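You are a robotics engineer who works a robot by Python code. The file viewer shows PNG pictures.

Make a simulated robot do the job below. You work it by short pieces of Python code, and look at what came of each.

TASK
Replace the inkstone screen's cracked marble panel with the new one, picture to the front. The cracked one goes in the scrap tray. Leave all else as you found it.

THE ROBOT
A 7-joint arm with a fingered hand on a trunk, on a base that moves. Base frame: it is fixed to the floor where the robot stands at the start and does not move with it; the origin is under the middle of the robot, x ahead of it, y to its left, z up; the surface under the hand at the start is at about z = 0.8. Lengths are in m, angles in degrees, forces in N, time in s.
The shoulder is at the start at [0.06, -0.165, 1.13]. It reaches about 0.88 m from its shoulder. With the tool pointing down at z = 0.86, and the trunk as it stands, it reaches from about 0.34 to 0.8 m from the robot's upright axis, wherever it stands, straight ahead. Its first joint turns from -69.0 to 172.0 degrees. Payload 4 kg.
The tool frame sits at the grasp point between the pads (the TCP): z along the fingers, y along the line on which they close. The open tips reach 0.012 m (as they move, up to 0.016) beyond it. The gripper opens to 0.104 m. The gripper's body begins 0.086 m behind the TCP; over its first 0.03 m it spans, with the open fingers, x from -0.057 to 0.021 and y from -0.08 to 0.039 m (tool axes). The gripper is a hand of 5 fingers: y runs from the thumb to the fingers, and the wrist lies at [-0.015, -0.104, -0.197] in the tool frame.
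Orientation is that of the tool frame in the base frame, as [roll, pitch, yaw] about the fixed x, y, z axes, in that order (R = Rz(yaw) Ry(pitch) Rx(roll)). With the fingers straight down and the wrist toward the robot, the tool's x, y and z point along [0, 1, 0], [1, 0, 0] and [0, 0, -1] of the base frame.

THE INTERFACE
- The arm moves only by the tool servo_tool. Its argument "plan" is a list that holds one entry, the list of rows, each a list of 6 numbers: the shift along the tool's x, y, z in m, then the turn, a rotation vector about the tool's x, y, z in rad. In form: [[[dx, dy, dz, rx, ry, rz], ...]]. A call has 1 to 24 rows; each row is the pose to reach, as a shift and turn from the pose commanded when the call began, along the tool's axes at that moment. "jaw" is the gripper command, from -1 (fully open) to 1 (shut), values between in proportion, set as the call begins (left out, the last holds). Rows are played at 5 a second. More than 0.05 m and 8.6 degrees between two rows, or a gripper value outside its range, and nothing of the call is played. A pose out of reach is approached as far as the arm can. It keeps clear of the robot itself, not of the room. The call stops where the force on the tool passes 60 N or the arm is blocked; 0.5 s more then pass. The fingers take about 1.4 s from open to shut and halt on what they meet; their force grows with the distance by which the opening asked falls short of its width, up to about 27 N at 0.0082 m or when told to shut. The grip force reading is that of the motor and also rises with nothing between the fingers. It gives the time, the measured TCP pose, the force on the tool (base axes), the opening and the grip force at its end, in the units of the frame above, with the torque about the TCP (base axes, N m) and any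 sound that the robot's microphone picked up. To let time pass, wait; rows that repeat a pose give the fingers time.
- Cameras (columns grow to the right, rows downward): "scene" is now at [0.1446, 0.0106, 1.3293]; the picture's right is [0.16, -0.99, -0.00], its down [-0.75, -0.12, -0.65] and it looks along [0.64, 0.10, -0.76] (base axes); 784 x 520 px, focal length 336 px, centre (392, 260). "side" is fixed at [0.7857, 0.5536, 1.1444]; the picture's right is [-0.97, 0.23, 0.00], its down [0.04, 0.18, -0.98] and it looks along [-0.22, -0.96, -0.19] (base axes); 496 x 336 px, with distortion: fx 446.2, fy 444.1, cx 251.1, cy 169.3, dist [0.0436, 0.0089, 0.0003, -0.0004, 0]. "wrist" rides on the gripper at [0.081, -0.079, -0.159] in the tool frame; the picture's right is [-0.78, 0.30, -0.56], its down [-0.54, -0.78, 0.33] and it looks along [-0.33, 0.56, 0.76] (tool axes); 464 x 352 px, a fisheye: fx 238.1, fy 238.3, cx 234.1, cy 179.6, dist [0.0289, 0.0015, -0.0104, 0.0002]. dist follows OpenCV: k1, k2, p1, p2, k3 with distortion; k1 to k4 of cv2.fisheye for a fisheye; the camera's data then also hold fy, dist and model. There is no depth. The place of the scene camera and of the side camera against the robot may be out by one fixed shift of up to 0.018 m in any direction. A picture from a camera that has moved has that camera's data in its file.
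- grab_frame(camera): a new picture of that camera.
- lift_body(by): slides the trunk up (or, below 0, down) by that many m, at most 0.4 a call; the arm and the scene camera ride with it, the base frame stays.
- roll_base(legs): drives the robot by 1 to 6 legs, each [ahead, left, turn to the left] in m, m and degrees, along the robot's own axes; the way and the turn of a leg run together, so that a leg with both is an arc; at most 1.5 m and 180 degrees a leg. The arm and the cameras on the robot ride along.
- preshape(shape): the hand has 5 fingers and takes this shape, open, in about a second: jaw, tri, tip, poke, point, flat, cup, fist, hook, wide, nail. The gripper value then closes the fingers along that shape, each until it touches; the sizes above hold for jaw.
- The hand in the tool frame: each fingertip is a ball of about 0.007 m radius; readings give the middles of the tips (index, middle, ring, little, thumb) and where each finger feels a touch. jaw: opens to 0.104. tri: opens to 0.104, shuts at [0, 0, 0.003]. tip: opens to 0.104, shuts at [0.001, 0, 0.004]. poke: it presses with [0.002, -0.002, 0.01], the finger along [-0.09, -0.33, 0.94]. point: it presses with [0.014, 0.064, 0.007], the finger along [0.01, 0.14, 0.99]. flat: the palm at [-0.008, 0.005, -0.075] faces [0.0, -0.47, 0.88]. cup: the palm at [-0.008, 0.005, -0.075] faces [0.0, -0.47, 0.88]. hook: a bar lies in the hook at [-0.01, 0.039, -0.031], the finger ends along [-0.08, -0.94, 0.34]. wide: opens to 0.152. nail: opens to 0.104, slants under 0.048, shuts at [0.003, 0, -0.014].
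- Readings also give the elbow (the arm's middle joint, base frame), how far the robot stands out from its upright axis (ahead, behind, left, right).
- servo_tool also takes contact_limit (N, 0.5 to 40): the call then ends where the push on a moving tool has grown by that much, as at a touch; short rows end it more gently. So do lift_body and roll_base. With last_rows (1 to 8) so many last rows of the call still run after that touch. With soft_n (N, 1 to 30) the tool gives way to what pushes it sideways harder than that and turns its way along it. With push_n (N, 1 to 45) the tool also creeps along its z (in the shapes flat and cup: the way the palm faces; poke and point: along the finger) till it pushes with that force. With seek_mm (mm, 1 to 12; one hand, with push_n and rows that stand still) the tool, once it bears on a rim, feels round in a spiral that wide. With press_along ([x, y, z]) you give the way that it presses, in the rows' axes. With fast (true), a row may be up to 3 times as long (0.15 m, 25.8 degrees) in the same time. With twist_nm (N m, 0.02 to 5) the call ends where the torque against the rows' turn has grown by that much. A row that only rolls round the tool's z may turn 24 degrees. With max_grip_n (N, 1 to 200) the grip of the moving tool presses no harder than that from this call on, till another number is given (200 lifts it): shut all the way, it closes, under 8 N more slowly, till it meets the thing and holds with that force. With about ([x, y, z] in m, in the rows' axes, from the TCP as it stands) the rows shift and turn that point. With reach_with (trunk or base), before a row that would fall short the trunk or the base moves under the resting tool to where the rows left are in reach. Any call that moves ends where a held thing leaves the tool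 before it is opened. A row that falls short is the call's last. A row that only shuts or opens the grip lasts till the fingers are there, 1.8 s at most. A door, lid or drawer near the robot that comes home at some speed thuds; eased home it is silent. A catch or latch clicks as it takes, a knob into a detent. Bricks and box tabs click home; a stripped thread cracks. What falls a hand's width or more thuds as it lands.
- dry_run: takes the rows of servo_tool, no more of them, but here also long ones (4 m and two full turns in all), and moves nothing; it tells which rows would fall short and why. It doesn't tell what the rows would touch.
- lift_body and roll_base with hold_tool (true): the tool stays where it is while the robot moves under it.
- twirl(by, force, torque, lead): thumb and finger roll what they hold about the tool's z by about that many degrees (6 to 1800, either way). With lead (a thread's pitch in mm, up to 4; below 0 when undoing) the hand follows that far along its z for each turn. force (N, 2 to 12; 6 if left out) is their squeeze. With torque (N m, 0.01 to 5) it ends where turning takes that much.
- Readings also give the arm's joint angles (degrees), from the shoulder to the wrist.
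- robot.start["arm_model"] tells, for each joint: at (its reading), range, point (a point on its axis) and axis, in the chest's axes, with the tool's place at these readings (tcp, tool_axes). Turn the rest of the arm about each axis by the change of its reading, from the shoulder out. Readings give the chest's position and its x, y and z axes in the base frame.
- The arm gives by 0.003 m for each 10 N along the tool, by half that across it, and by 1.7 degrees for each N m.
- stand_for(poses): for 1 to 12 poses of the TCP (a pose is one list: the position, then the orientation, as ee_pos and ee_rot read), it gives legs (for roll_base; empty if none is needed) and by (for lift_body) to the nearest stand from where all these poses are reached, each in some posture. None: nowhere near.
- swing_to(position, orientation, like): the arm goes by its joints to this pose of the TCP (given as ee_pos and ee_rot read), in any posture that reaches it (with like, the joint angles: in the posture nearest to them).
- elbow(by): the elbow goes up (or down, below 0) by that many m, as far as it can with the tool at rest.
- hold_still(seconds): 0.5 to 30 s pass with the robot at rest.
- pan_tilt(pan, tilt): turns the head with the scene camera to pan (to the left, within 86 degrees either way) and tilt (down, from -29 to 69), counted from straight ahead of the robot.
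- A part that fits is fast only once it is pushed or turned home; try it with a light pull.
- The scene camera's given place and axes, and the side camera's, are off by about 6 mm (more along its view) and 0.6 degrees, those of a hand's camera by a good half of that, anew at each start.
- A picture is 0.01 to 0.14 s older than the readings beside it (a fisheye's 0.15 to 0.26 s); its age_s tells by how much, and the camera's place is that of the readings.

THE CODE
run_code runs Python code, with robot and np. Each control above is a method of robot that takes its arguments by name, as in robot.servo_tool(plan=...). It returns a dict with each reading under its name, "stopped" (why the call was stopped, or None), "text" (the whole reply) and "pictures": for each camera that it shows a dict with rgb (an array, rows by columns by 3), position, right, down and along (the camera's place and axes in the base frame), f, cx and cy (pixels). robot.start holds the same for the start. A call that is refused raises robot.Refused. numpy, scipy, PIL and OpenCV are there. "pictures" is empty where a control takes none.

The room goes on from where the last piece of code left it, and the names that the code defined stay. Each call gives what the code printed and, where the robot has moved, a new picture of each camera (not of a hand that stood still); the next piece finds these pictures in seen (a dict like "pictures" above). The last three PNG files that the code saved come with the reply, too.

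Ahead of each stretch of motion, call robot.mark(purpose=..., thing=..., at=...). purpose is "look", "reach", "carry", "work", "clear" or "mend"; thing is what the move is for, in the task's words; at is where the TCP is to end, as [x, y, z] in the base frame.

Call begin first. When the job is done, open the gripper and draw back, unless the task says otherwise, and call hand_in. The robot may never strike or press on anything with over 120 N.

Request:
begin()

```text
The code runs in /workdir/runs/start0.
t: 0.0
ee_pos: [0.4946, -0.1683, 1.0575]
ee_rot: [-179.8, 0.0, 89.8]
wrist_force: [-0.6, -0.2, -0.4]
wrist_torque: [0.0, -0.02, 0.01]
gripper_width: 0.1036
gripper_force: 0.0
shape: jaw
fingertips: [[0.0058, 0.0582, 0.0033], [-0.0114, 0.0588, 0.0038], [-0.0271, 0.059, -0.0003], [-0.0424, 0.0566, -0.019], [-0.0003, -0.0591, 0.0022]]
joint angles: [85.8, 57.5, -60.0, 122.9, 69.0, -96.0, 58.6]
elbow: [0.2595, -0.4426, 1.1234]
trunk travel left (down, up): [-0.625, 0.285]
robot x, y, heading: [0.0013, 0.0005, -0.0]
stands out: [0.57, 0.24, 0.24, 0.52]
chest position: [0.0014, -0.0032, 1.1301]
chest axes: [[1.0, 0.0, -0.0022], [0.0, 1.0, 0.0029], [0.0022, -0.0029, 1.0]]
head pan, tilt: [9.0, 49.6]
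at 0 s; pictures: scene, wrist, side
```

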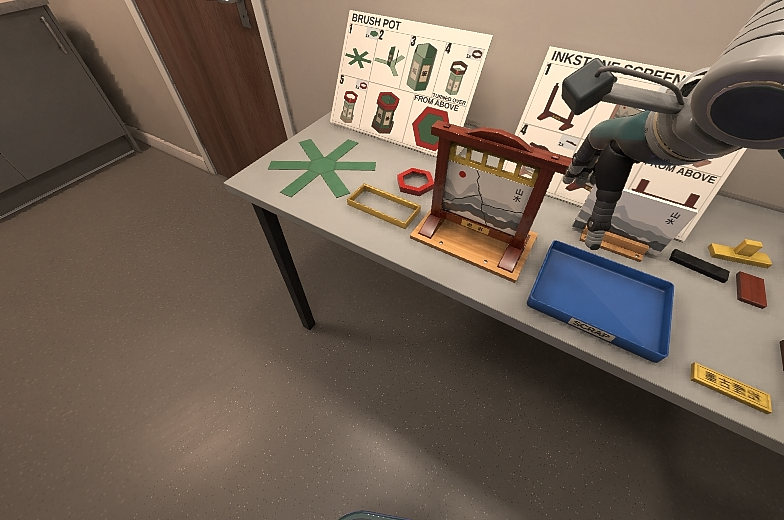

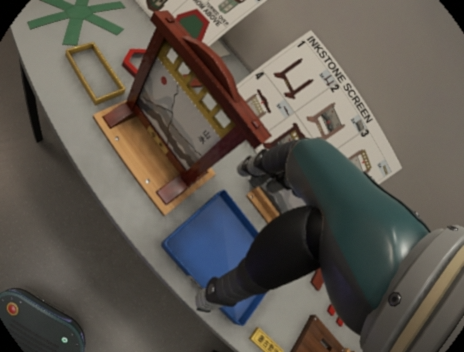

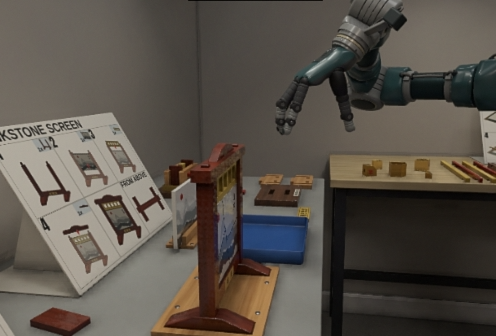

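```python
import numpy as np, cv2
from PIL import Image
print(robot.start.keys())
for k,v in robot.start['pictures'].items():
    print(k,{a:(b if a!='rgb' else b.shape) for a,b in v.items()})
print(robot.start['arm_model'])
def crop(rgb,box,s,name):
    im=Image.fromarray(rgb).crop(box); im=im.resize((int(im.width*s),int(im.height*s)),Image.LANCZOS); im.save(name)
P=robot.start['pictures']
crop(P['scene']['rgb'],(390,90,700,320),4,'a.png')
crop(P['side']['rgb'],(0,100,330,336),4,'b.png')
crop(P['wrist']['rgb'],(80,0,410,260),4,'c.png')
```

```text
dict_keys(['stopped', 'text', 't', 'ee_pos', 'ee_rot', 'wrist_force', 'wrist_torque', 'gripper_width', 'gripper_force', 'shape', 'fingertips', 'joint angles', 'elbow', 'trunk travel left (down, up)', 'robot x, y, heading', 'stands out', 'chest position', 'chest axes', 'head pan, tilt', 'pictures', 'arm_model'])
scene {'position': array([0.1446, 0.0106, 1.3293]), 'right': array([ 0.1568, -0.9876, -0.0032]), 'down': array([-0.7536, -0.1175, -0.6468]), 'along': array([ 0.6384,  0.1038, -0.7627]), 'f': 335.8, 'cx': 392.0, 'cy': 260.0, 'age_s': 0.016, 'rgb': (520, 784, 3)}
wrist {'position': array([ 0.4165, -0.0868,  1.2152]), 'right': array([ 0.2953, -0.7785,  0.5538]), 'down': array([-0.778 , -0.5323, -0.3336]), 'along': array([ 0.5546, -0.3323, -0.763 ]), 'f': 238.1, 'cx': 234.1, 'cy': 179.6, 'fy': 238.3, 'dist': array([ 0.0289,  0.0015, -0.0104,  0.0002]), 'model': 'fisheye', 'age_s': 0.17, 'rgb': (352, 464, 3)}
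side {'position': array([0.7857, 0.5536, 1.1444]), 'right': array([-0.9741,  0.2261,  0.    ]), 'down': array([ 0.0428,  0.1843, -0.9819]), 'along': array([-0.222 , -0.9565, -0.1892]), 'f': 446.2, 'cx': 251.1, 'cy': 169.3, 'fy': 444.1, 'dist': array([ 0.0436,  0.0089,  0.0003, -0.0004,  0.    ]), 'model': 'radial', 'age_s': 0.095, 'rgb': (336, 496, 3)}
{'at': [85.79, 57.49, -59.97, 122.88, 69.05, -96.04, 58.56], 'range': [[-66.0, 170.0], [-23.0, 147.0], [-147.0, 147.0], [2.0, 144.0], [-164.0, 164.0], [-115.0, 115.0], [-172.0, 172.0]], 'point': [[0.0575, -0.0917, 0.0003], [0.0575, -0.1617, 0.0005], [0.1122, -0.2477, -0.0031], [0.2551, -0.4391, -0.0027], [0.3082, -0.3612, 0.0418], [0.3845, -0.1763, 0.1275], [0.4177, -0.1765, 0.0837]], 'axis': [[0.0, -1.0, 0.0029], [-0.0712, -0.0029, -0.9975], [0.5361, -0.8434, -0.0358], [-0.3593, -0.2664, 0.8944], [0.3504, 0.8498, 0.3938], [0.6793, -0.52, 0.5178], [0.6044, -0.0039, -0.7967]], 'slides': [False, False, False, False, False, False, False], 'tcp': [0.4896, -0.1622, -0.0694], 'tool_axes': [[0.0009, 1.0, -0.0041], [1.0, -0.0009, 0.0032], [0.0032, -0.0041, -1.0]]}
at 0 s; pictures: a.png, b.png, c.png
```

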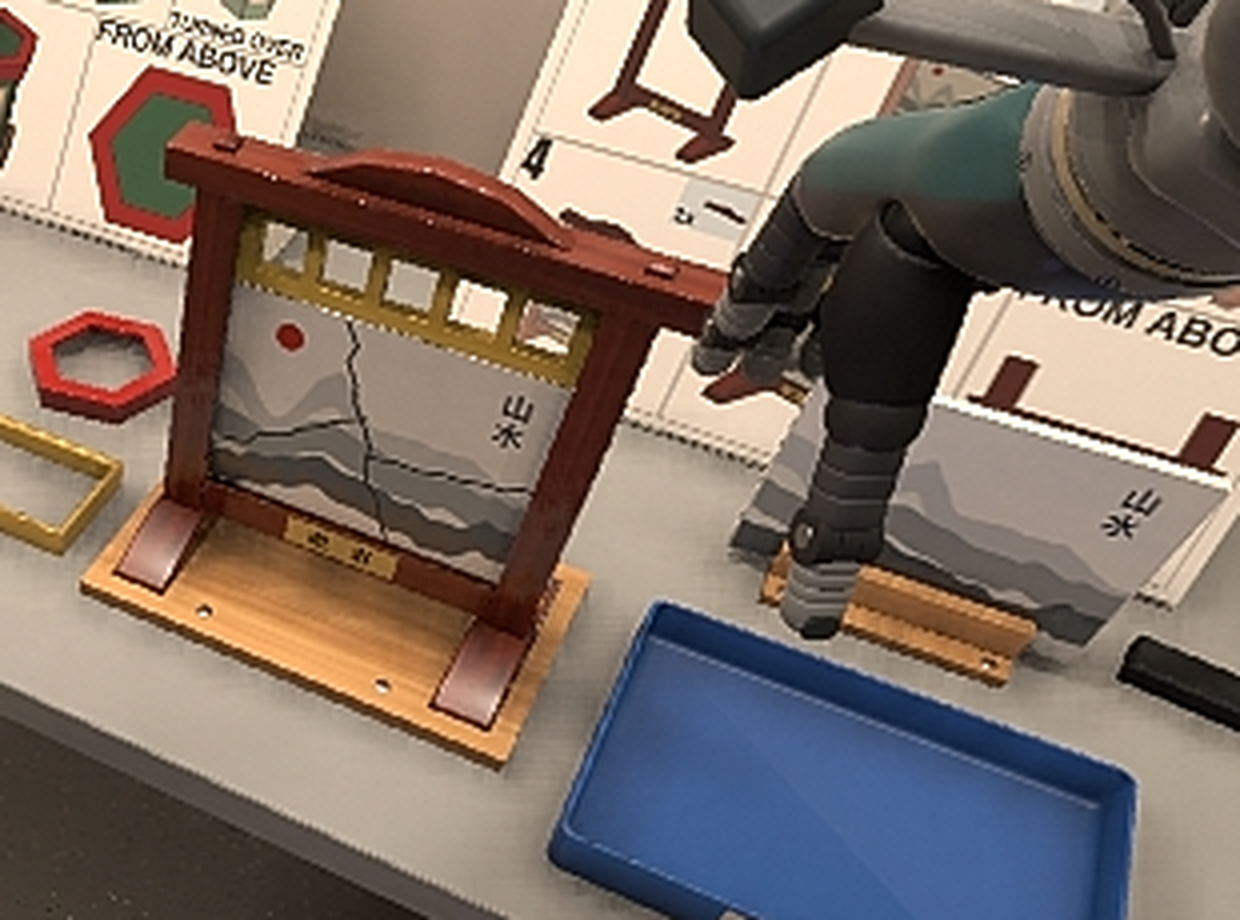

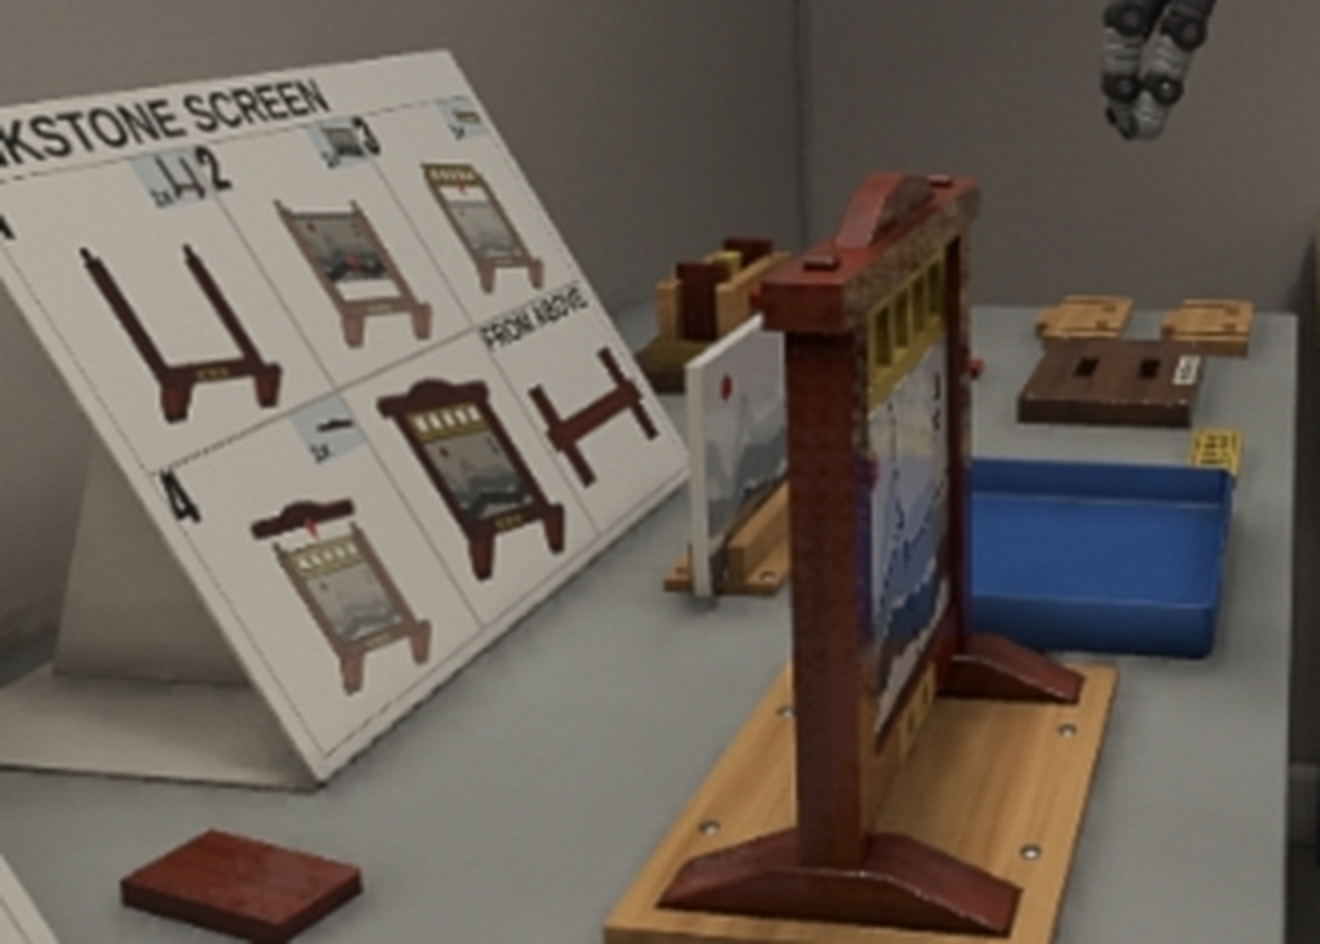

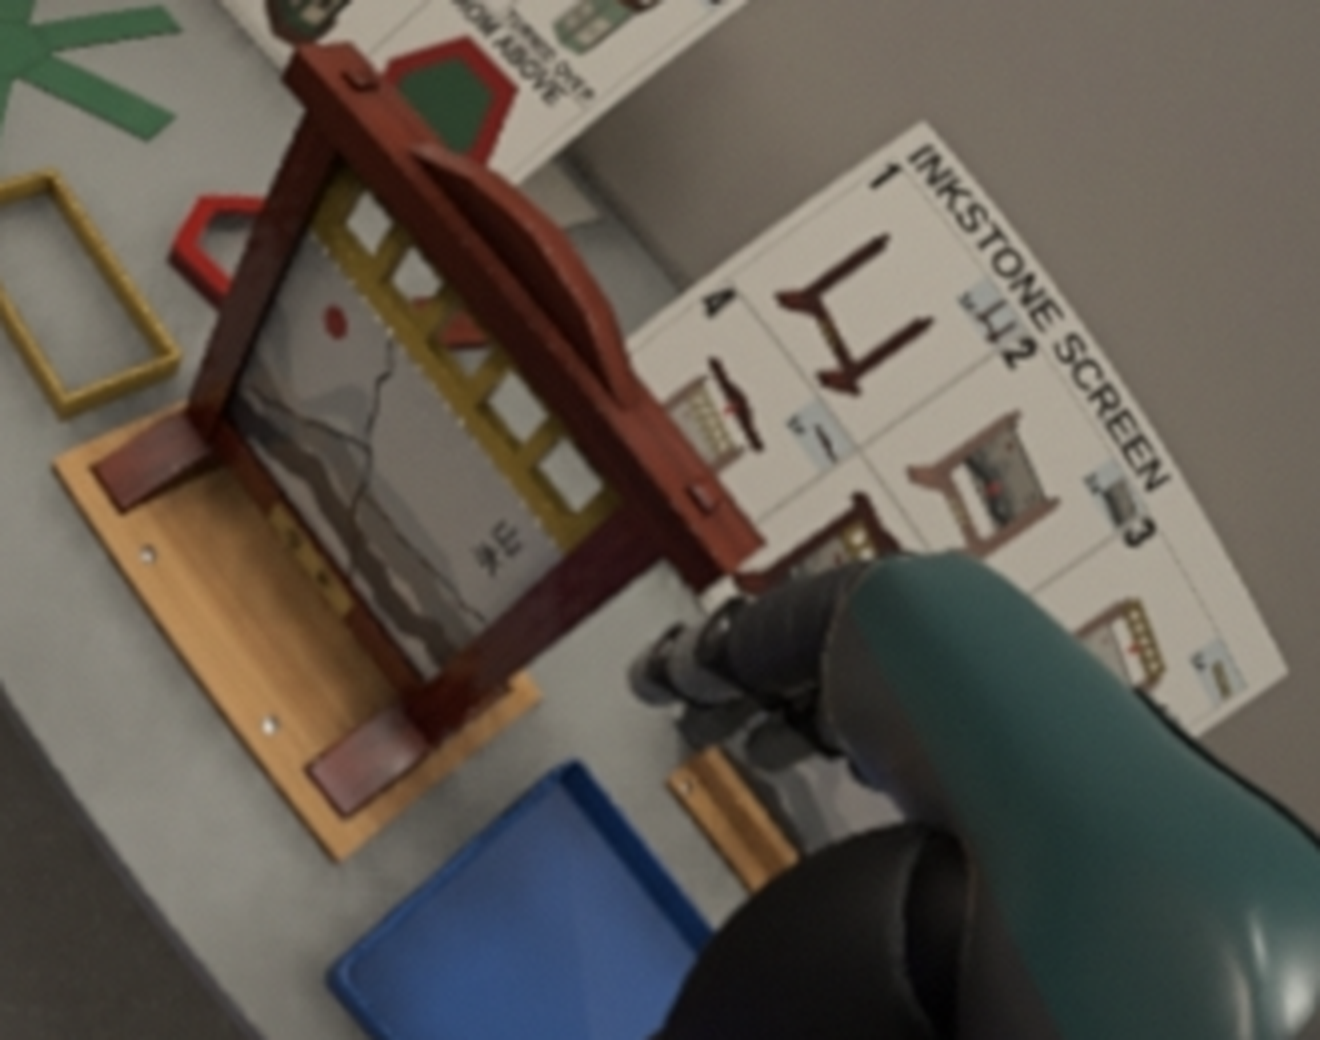

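```python
from scipy.spatial.transform import Rotation as Rot
from scipy.optimize import least_squares
from PIL import ImageDraw
def camR(c): 
    R=np.array([c['right'],c['down'],c['along']],float)
    U,_,Vt=np.linalg.svd(R); return U@Vt
def proj(c,X):
    X=np.atleast_2d(np.array(X,float)); p=(X-np.array(c['position']))@camR(c).T
    x=p[:,0]/p[:,2]; y=p[:,1]/p[:,2]; fy=c.get('fy',c['f']); m=c.get('model')
    if m=='fisheye':
        k=c['dist']; r=np.hypot(p[:,0],p[:,1]); th=np.arctan2(r,p[:,2]); td=th*(1+k[0]*th**2+k[1]*th**4+k[2]*th**6+k[3]*th**8)
        x=p[:,0]/np.maximum(r,1e-9)*td; y=p[:,1]/np.maximum(r,1e-9)*td
    elif m=='radial':
        k=c['dist']; r2=x*x+y*y; s=1+k[0]*r2+k[1]*r2**2+k[4]*r2**3
        x,y=x*s+2*k[2]*x*y+k[3]*(r2+2*x*x), y*s+k[2]*(r2+2*y*y)+2*k[3]*x*y
    return np.c_[c['f']*x+c['cx'],fy*y+c['cy']]
def ray(c,uv):
    fy=c.get('fy',c['f']); m=c.get('model')
    K=np.array([[c['f'],0,c['cx']],[0,fy,c['cy']],[0,0,1.]])
    pts=np.array([[uv]],float)
    if m=='fisheye': xy=cv2.fisheye.undistortPoints(pts,K,np.array(c['dist'],float))[0,0]
    elif m=='radial': xy=cv2.undistortPoints(pts,K,np.array(c['dist'],float))[0,0]
    else: xy=[(uv[0]-c['cx'])/c['f'],(uv[1]-c['cy'])/fy]
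    d=camR(c).T@np.array([xy[0],xy[1],1.]); return np.array(c['position'],float),d/np.linalg.norm(d)
def onz(c,uv,z):
    o,d=ray(c,uv); return o+d*(z-o[2])/d[2]
def tri(obs):
    A=np.zeros((3,3));b=np.zeros(3)
    for c,uv in obs:
        o,d=ray(c,uv); M=np.eye(3)-np.outer(d,d); A+=M;b+=M@o
    X=np.linalg.solve(A,b)
    return X,[np.round(proj(c,X)[0]-uv,1) for c,uv in obs]
def zoom(c,box,s,name,pts=None,lines=None,grid=10,gain=1.0):
    rgb=c['rgb']
    if gain!=1.0: rgb=(255*(rgb/255.)**(1/gain)).astype(np.uint8)
    im=Image.fromarray(rgb).crop(box); im=im.resize((int(im.width*s),int(im.height*s)),Image.BICUBIC)
    d=ImageDraw.Draw(im)
    f=lambda u,v:((u-box[0]+.5)*s,(v-box[1]+.5)*s)
    if grid:
        for u in range(-(-box[0]//grid)*grid,box[2],grid):
            x,_=f(u,0); d.line([x,0,x,8],fill=(0,255,255)); d.text((x+2,8),str(u),fill=(0,255,255))
        for v in range(-(-box[1]//grid)*grid,box[3],grid):
            _,y=f(0,v); d.line([0,y,8,y],fill=(0,255,255)); d.text((10,y-5),str(v),fill=(0,255,255))
    if pts is not None:
        for u,v in proj(c,pts):
            x,y=f(u,v); d.ellipse([x-2,y-2,x+2,y+2],outline=(0,255,0))
    if lines is not None:
        for a,b in lines:
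            q=proj(c,np.linspace(a,b,10)); d.line([f(*w) for w in q],fill=(0,255,0),width=1)
    im.save(name)
np.set_printoptions(precision=4,suppress=True)
P0=robot.start['pictures']
zoom(P0['scene'],(400,110,590,290),6,'a.png',gain=1.3)
zoom(P0['side'],(140,130,320,336),6,'b.png',gain=1.4)
zoom(P0['wrist'],(85,0,285,220),6,'c.png',gain=1.4)
```

```text
at 0 s; pictures: a.png, b.png, c.png
```

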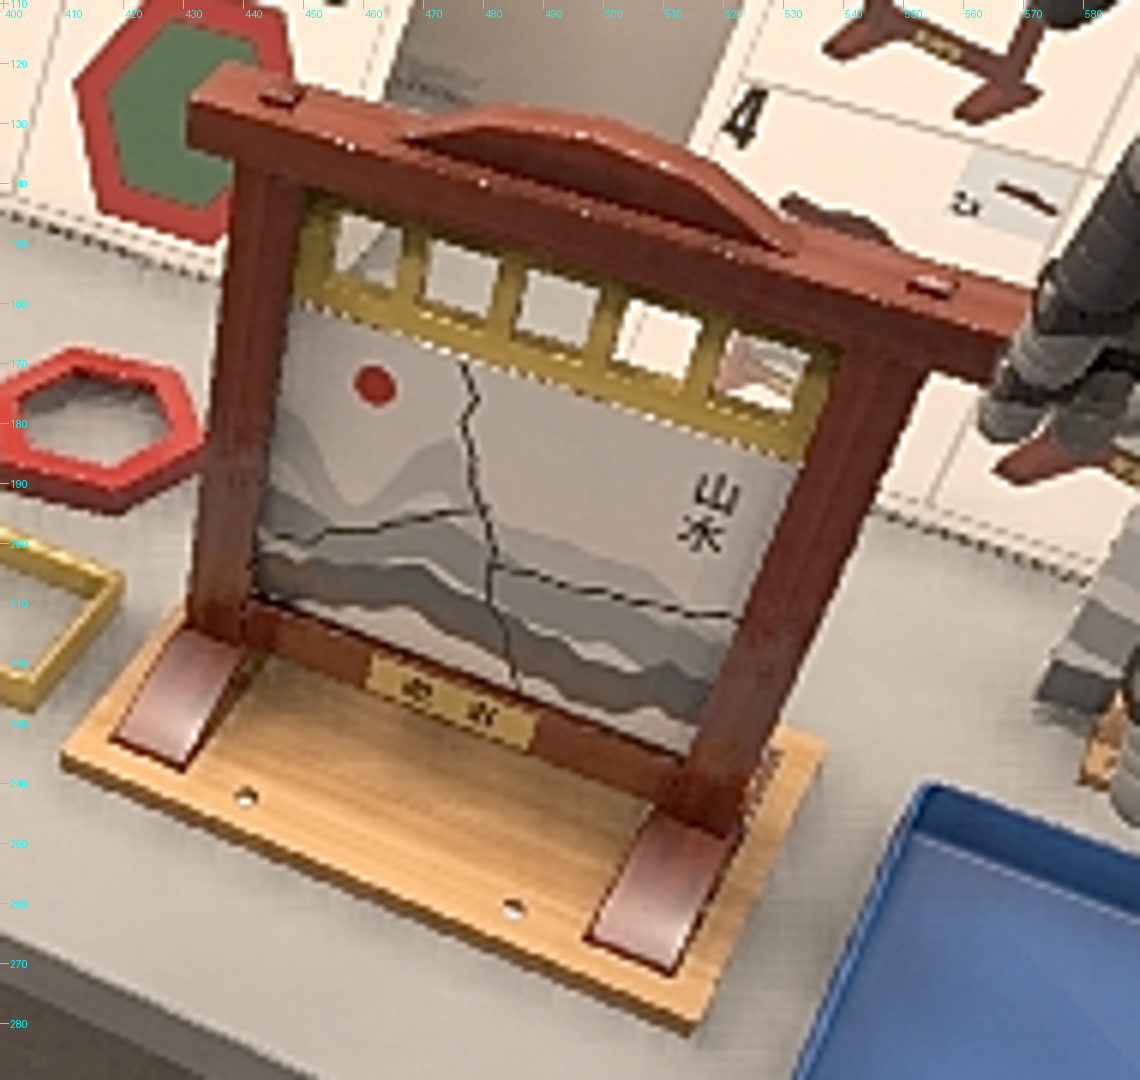

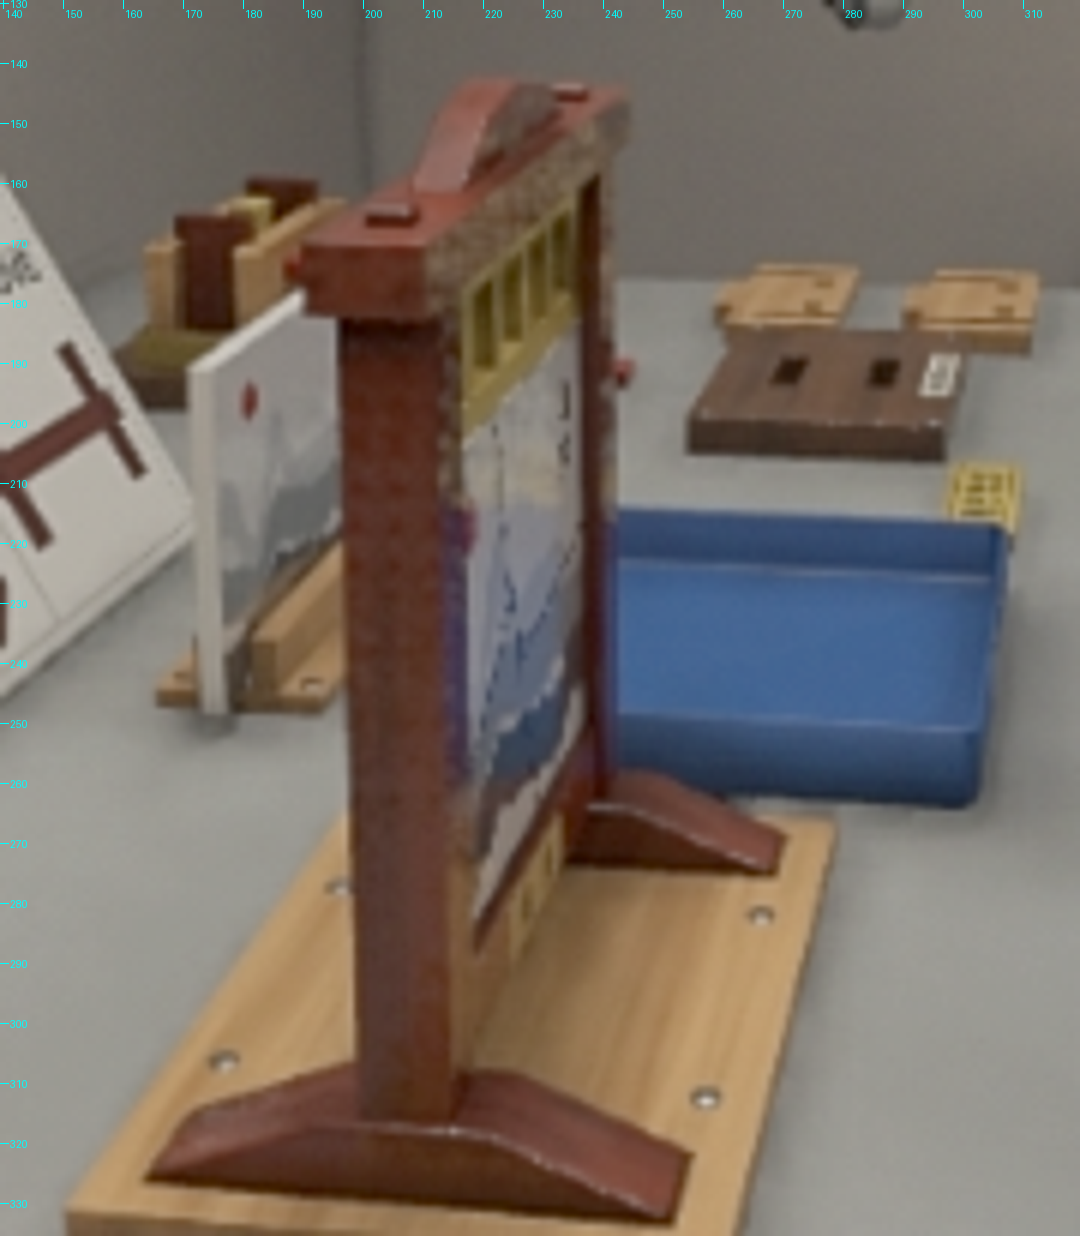

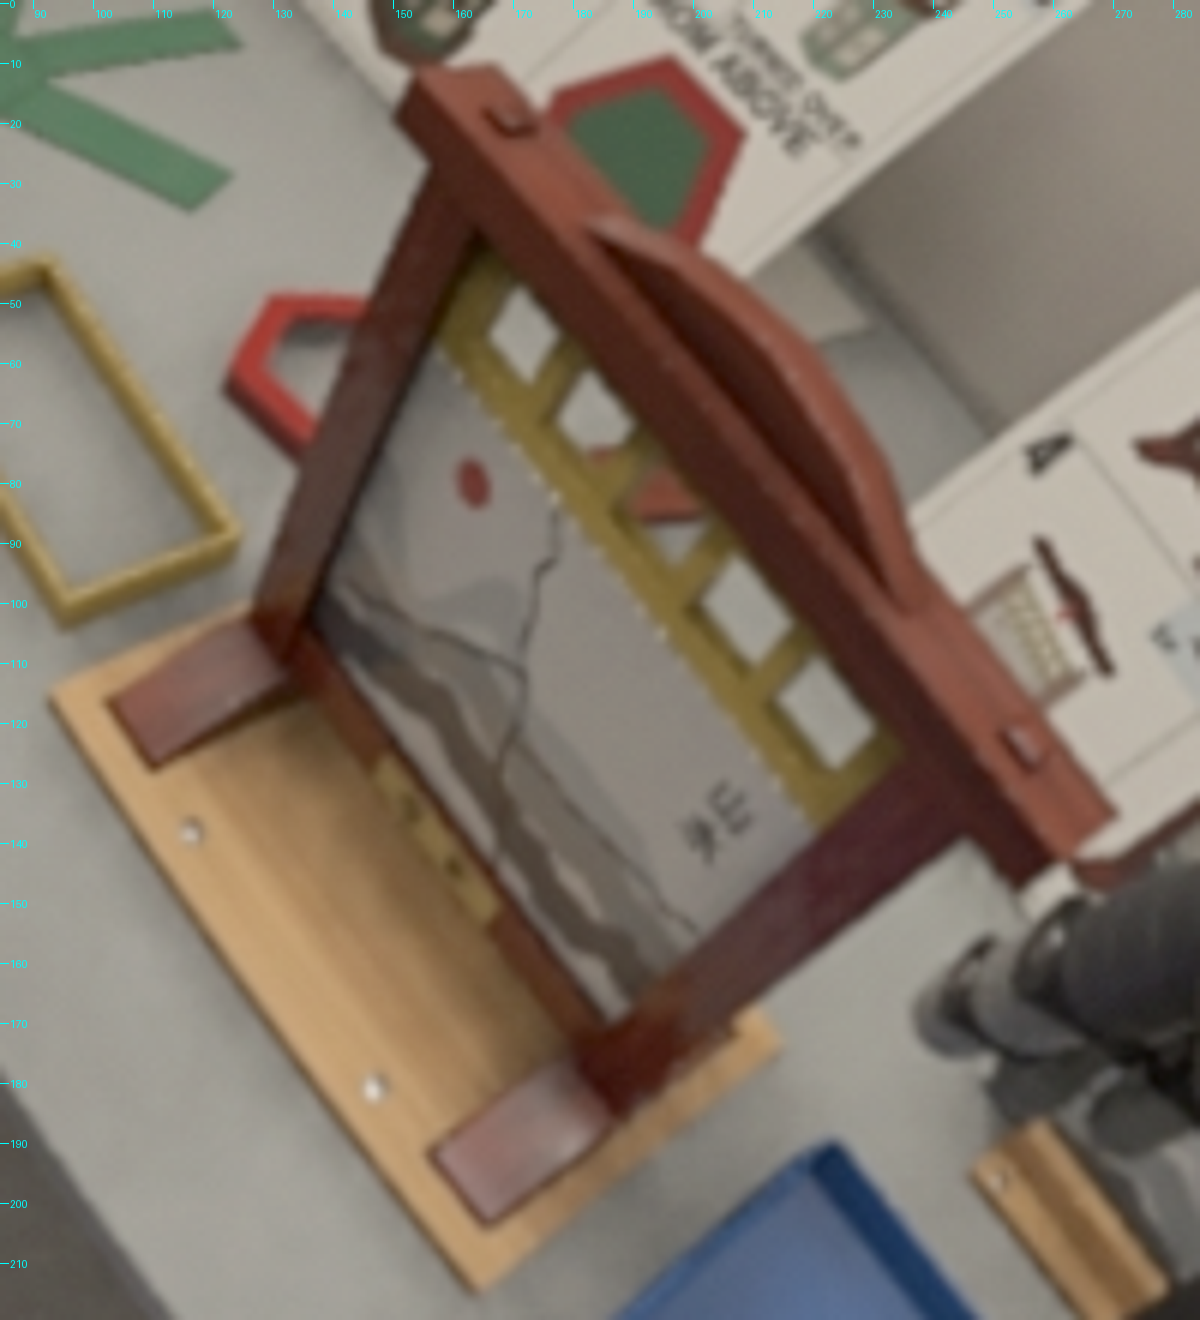

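```python
S,W,D=P0['scene'],P0['wrist'],P0['side']
zs=lambda x,y:(400+x/6-.5,110+y/6-.5)
zd=lambda x,y:(140+x/6-.5,130+y/6-.5)
zw=lambda x,y:(85+x/6-.5,y/6-.5)
F0={'tenL':dict(s=zs(283,93),d=zd(392,210),w=zw(510,112)),
'tenR':dict(s=zs(932,284),d=zd(568,90),w=zw(1026,743)),
'scFL':dict(s=zs(246,797),d=zd(706,1098),w=zw(191,832)),
'scFR':dict(s=zs(514,909),d=zd(761,915),w=zw(374,1089)),
'bFL':dict(s=zs(61,753),w=zw(50,697)),
'bFR':dict(s=zs(695,1020),d=zd(836,820),w=zw(480,1292)),
'bBR':dict(s=zs(828,740),w=zw(782,1045)),
'railFL':dict(s=zs(190,97),d=zd(425,247),w=zw(418,70)),
'railBL':dict(s=zs(225,62),d=zd(303,247),w=zw(495,63)),
'railFR':dict(d=zd(630,92),w=zw(1065,855)),
'sun':dict(s=zs(375,386),w=zw(474,483)),
'footL_FL':dict(s=zs(110,738),w=zw(108,702),d=zd(672,1220)),
'footL_FR':dict(s=zs(182,770),w=zw(155,768),d=zd(692,1156)),
'footR_FL':dict(s=zs(585,937),w=zw(430,1155),d=zd(778,872)),
'footR_FR':dict(s=zs(672,975),w=zw(488,1226),d=zd(788,835)),
}
C={'s':S,'w':W,'d':D}
for k,o in F0.items():
    X,e=tri([(C[c],np.array(uv)) for c,uv in o.items()]); print(k,X,list(o.keys()),e)
    if len(o)==3:
        print('    sw',tri([(C[c],np.array(o[c])) for c in 'sw'])[0],' sd',tri([(C[c],np.array(o[c])) for c in 'sd'])[0],' wd',tri([(C[c],np.array(o[c])) for c in 'wd'])[0])
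zoom(S,(520,170,784,430),4.5,'a.png',gain=1.2,grid=20)
zoom(D,(0,110,180,300),6,'b.png',gain=1.2,grid=20)
zoom(W,(150,170,400,352),5,'c.png',gain=1.4,grid=20)
```

```text
tenL [0.713  0.0058 1.0378] ['s', 'd', 'w'] [array([-0.3, -2.4]), array([4. , 5.3]), array([ 3.6, -1.4])]
    sw [0.6993 0.0051 1.0408]  sd [0.7148 0.0036 1.039 ]  wd [0.7142 0.0073 1.0395]
tenR [ 0.6418 -0.1677  1.0369] ['s', 'd', 'w'] [array([ 1.2, -2.7]), array([3.2, 4.8]), array([ 3.4, -2.6])]
    sw [ 0.6329 -0.1644  1.0374]  sd [ 0.6436 -0.1685  1.0388]  wd [ 0.6425 -0.1679  1.0389]
scFL [ 0.638  -0.0135  0.8189] ['s', 'd', 'w'] [array([ 0.7, -0.9]), array([5. , 3.1]), array([ 2.7, -1.7])]
    sw [ 0.6288 -0.0123  0.8251]  sd [ 0.6411 -0.015   0.8192]  wd [ 0.6385 -0.0142  0.82  ]
scFR [ 0.5999 -0.1046  0.8194] ['s', 'd', 'w'] [array([ 0.8, -0.9]), array([4.4, 2.8]), array([ 2.8, -2. ])]
    sw [ 0.5902 -0.1016  0.8272]  sd [ 0.6031 -0.1062  0.8198]  wd [ 0.6004 -0.1053  0.8205]
bFL [0.6423 0.0526 0.8218] ['s', 'w'] [array([0.4, 0.5]), array([-0.2, -0.7])]
bFR [ 0.5619 -0.1608  0.8199] ['s', 'd', 'w'] [array([ 1.2, -1. ]), array([4.1, 2.5]), array([ 2.4, -2.2])]
    sw [ 0.5541 -0.1569  0.8259]  sd [ 0.5651 -0.1619  0.8203]  wd [ 0.5624 -0.1619  0.8211]
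bBR [ 0.6793 -0.2088  0.8333] ['s', 'w'] [array([0.1, 0. ]), array([-0.1, -0.1])]
railFL [0.7102 0.0314 1.0352] ['s', 'd', 'w'] [array([ 0.3, -2. ]), array([3.8, 5. ]), array([ 2.8, -1.8])]
    sw [0.7033 0.0313 1.035 ]  sd [0.7119 0.0304 1.0366]  wd [0.711  0.0316 1.0367]
railBL [0.7338 0.0231 1.0344] ['s', 'd', 'w'] [array([ 0.1, -1.9]), array([3.7, 5.2]), array([ 2.8, -1.8])]
    sw [0.725  0.0227 1.035 ]  sd [0.7355 0.0219 1.036 ]  wd [0.7346 0.0236 1.0359]
railFR [ 0.6223 -0.1845  1.037 ] ['d', 'w'] [array([2.1, 2.6]), array([ 3.8, -2.9])]
sun [ 0.6814 -0.0342  0.9581] ['s', 'w'] [array([0.1, 0.1]), array([-0. , -0.2])]
footL_FL [0.6585 0.0357 0.8194] ['s', 'w', 'd'] [array([ 1. , -0.7]), array([ 2.1, -1.7]), array([4.8, 3.2])]
    sw [0.6519 0.0365 0.8225]  sd [0.6612 0.0352 0.8201]  wd [0.6589 0.0344 0.8202]
footL_FR [0.6481 0.0093 0.8186] ['s', 'w', 'd'] [array([ 0.8, -1. ]), array([ 1.9, -1.3]), array([4.3, 2.9])]
    sw [0.6427 0.0105 0.8205]  sd [0.6504 0.0084 0.8189]  wd [0.6487 0.0084 0.8197]
footR_FL [ 0.5897 -0.1277  0.8212] ['s', 'w', 'd'] [array([ 1.3, -0.8]), array([ 2., -2.]), array([3.7, 2.5])]
    sw [ 0.5829 -0.125   0.8257]  sd [ 0.5925 -0.1282  0.8217]  wd [ 0.5901 -0.1291  0.8221]
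footR_FR [ 0.5797 -0.1542  0.8201] ['s', 'w', 'd'] [array([ 0.8, -1.2]), array([ 2.1, -1.4]), array([3.5, 2.4])]
    sw [ 0.574  -0.1515  0.8228]  sd [ 0.582  -0.1557  0.8202]  wd [ 0.5804 -0.1544  0.8216]
at 0 s; pictures: a.png, b.png, c.png
```

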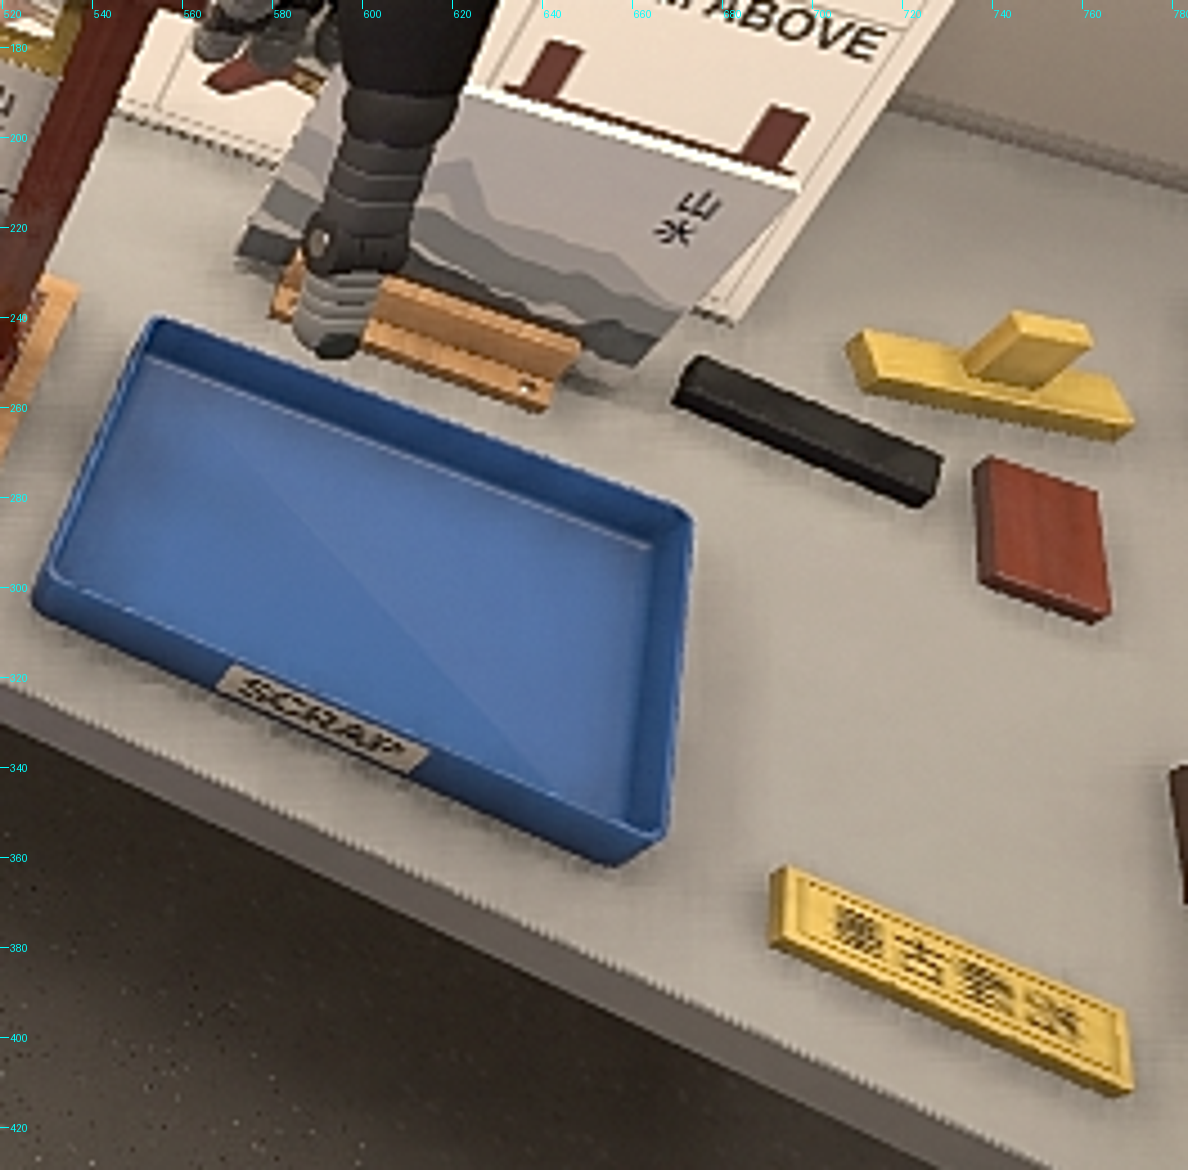

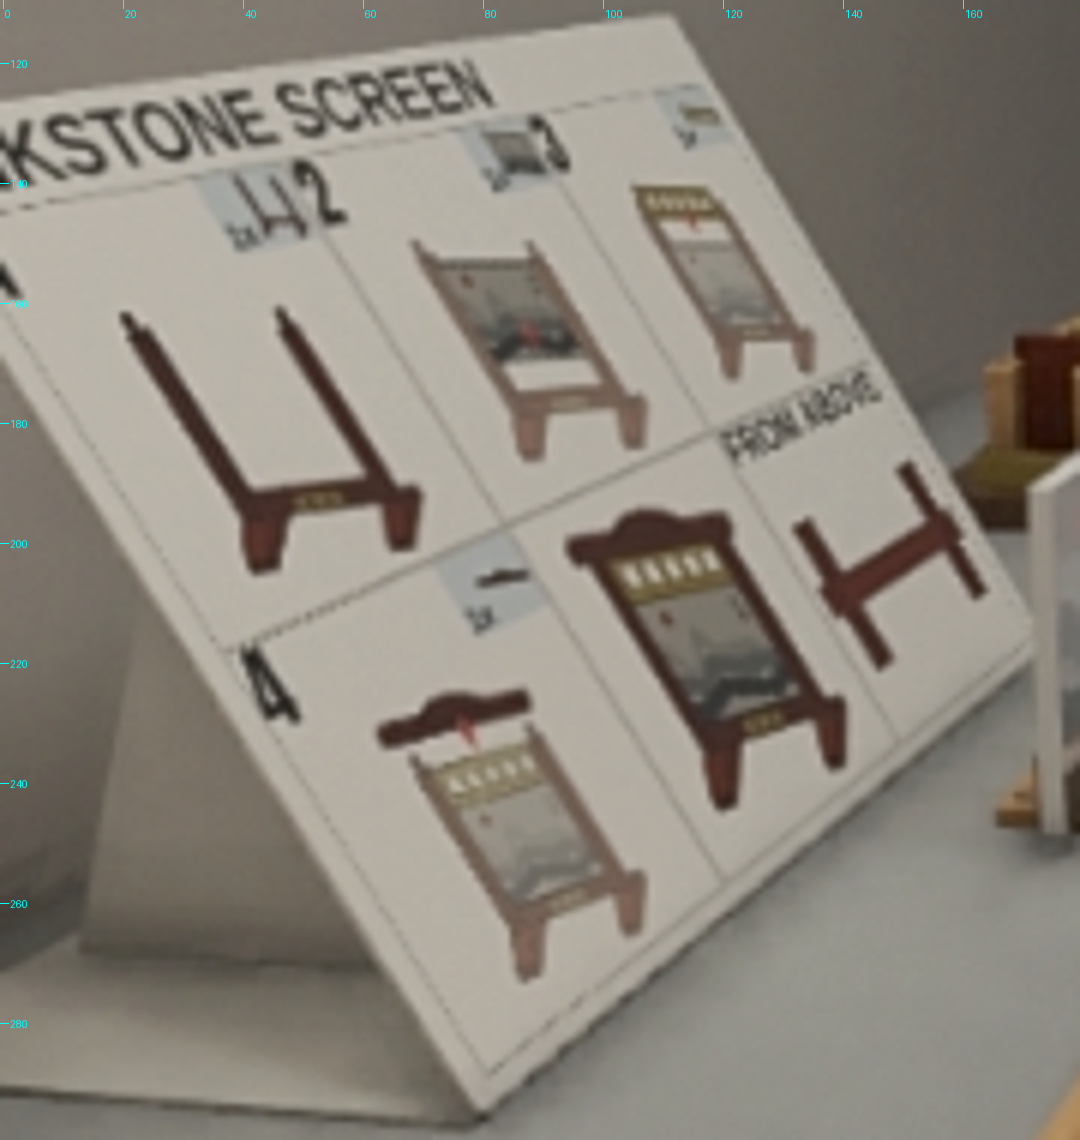

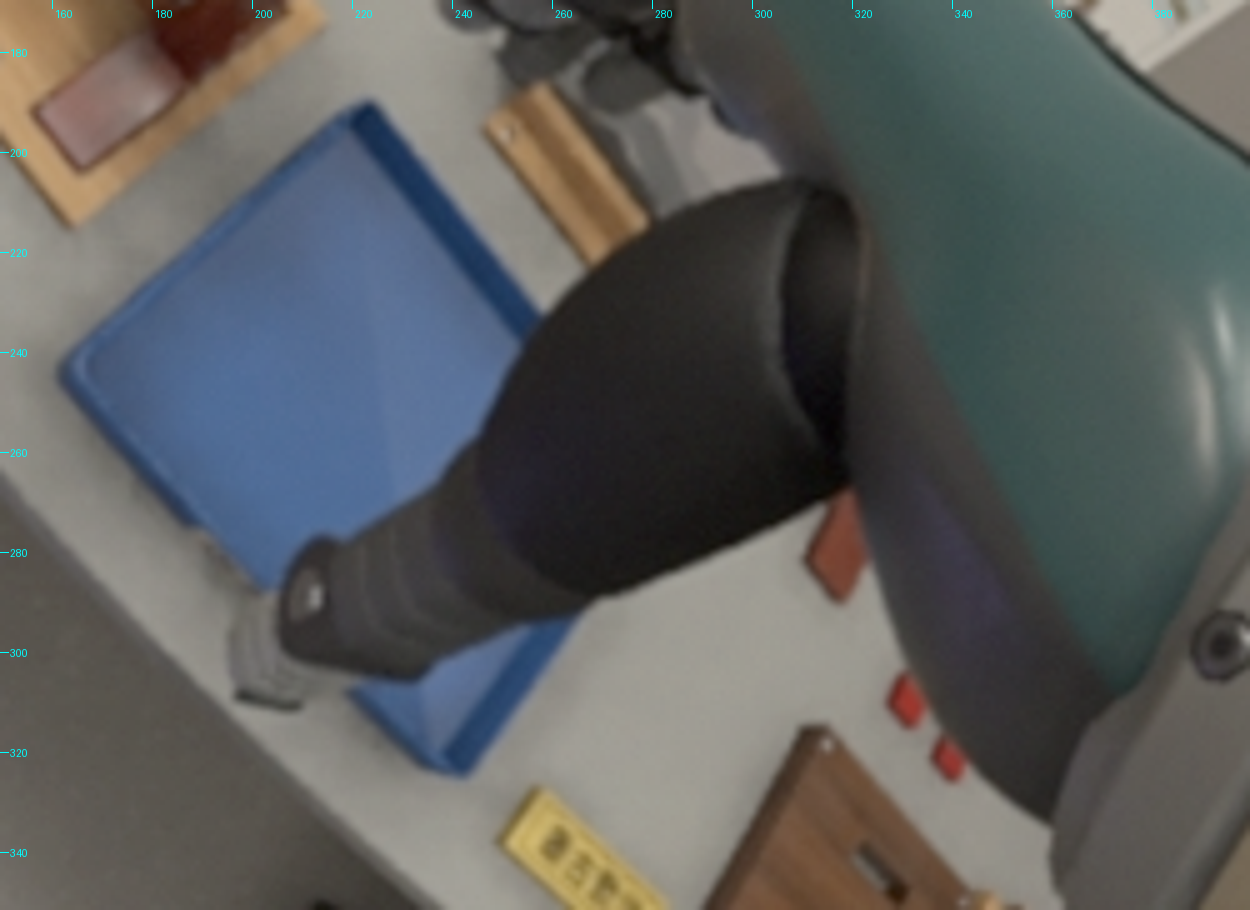

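```python
TH=np.radians(-22.3); O=np.array([0.674,-0.080,0])
nb=np.array([np.cos(TH),np.sin(TH),0]); lf=np.array([-np.sin(TH),np.cos(TH),0]); up=np.array([0,0,1.])
def Wd(n,l,z): return O+n*nb+l*lf+z*up
def Sc(X): X=np.array(X)-O; return np.array([X@nb,X@lf,X[2]])
def topview(c,z,nr,lr,res,name):
    ns=np.arange(nr[1],nr[0],-res); ls=np.arange(lr[1],lr[0],-res)
    N,L=np.meshgrid(ns,ls,indexing='ij')
    X=O+N[...,None]*nb+L[...,None]*lf+z*up
    uv=proj(c,X.reshape(-1,3)).reshape(*N.shape,2).astype(np.float32)
    im=Image.fromarray(cv2.remap(c['rgb'],uv[...,0],uv[...,1],cv2.INTER_CUBIC)); d=ImageDraw.Draw(im)
    for n in np.arange(np.ceil(nr[0]*20)/20,nr[1],.05):
        y=(nr[1]-n)/res; d.text((0,y-5),'%.2f'%n,fill=(0,255,255))
        for l in np.arange(np.ceil(lr[0]*20)/20,lr[1],.05):
            x=(lr[1]-l)/res; d.line([x-3,y,x+3,y],fill=(0,255,255)); d.line([x,y-3,x,y+3],fill=(0,255,255))
    for l in np.arange(np.ceil(lr[0]*20)/20,lr[1],.05):
        d.text(((lr[1]-l)/res-10,0),'%.2f'%l,fill=(0,255,255))
    im.save(name)
topview(S,0.808,(-0.2,0.35),(-0.7,0.55),0.0008,'a.png')
topview(W,0.808,(-0.2,0.35),(-0.7,0.55),0.0008,'b.png')
topview(D,0.808,(-0.2,0.35),(-0.7,0.55),0.0008,'c.png')
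```

```text
at 0 s; pictures: a.png, b.png, c.png
```

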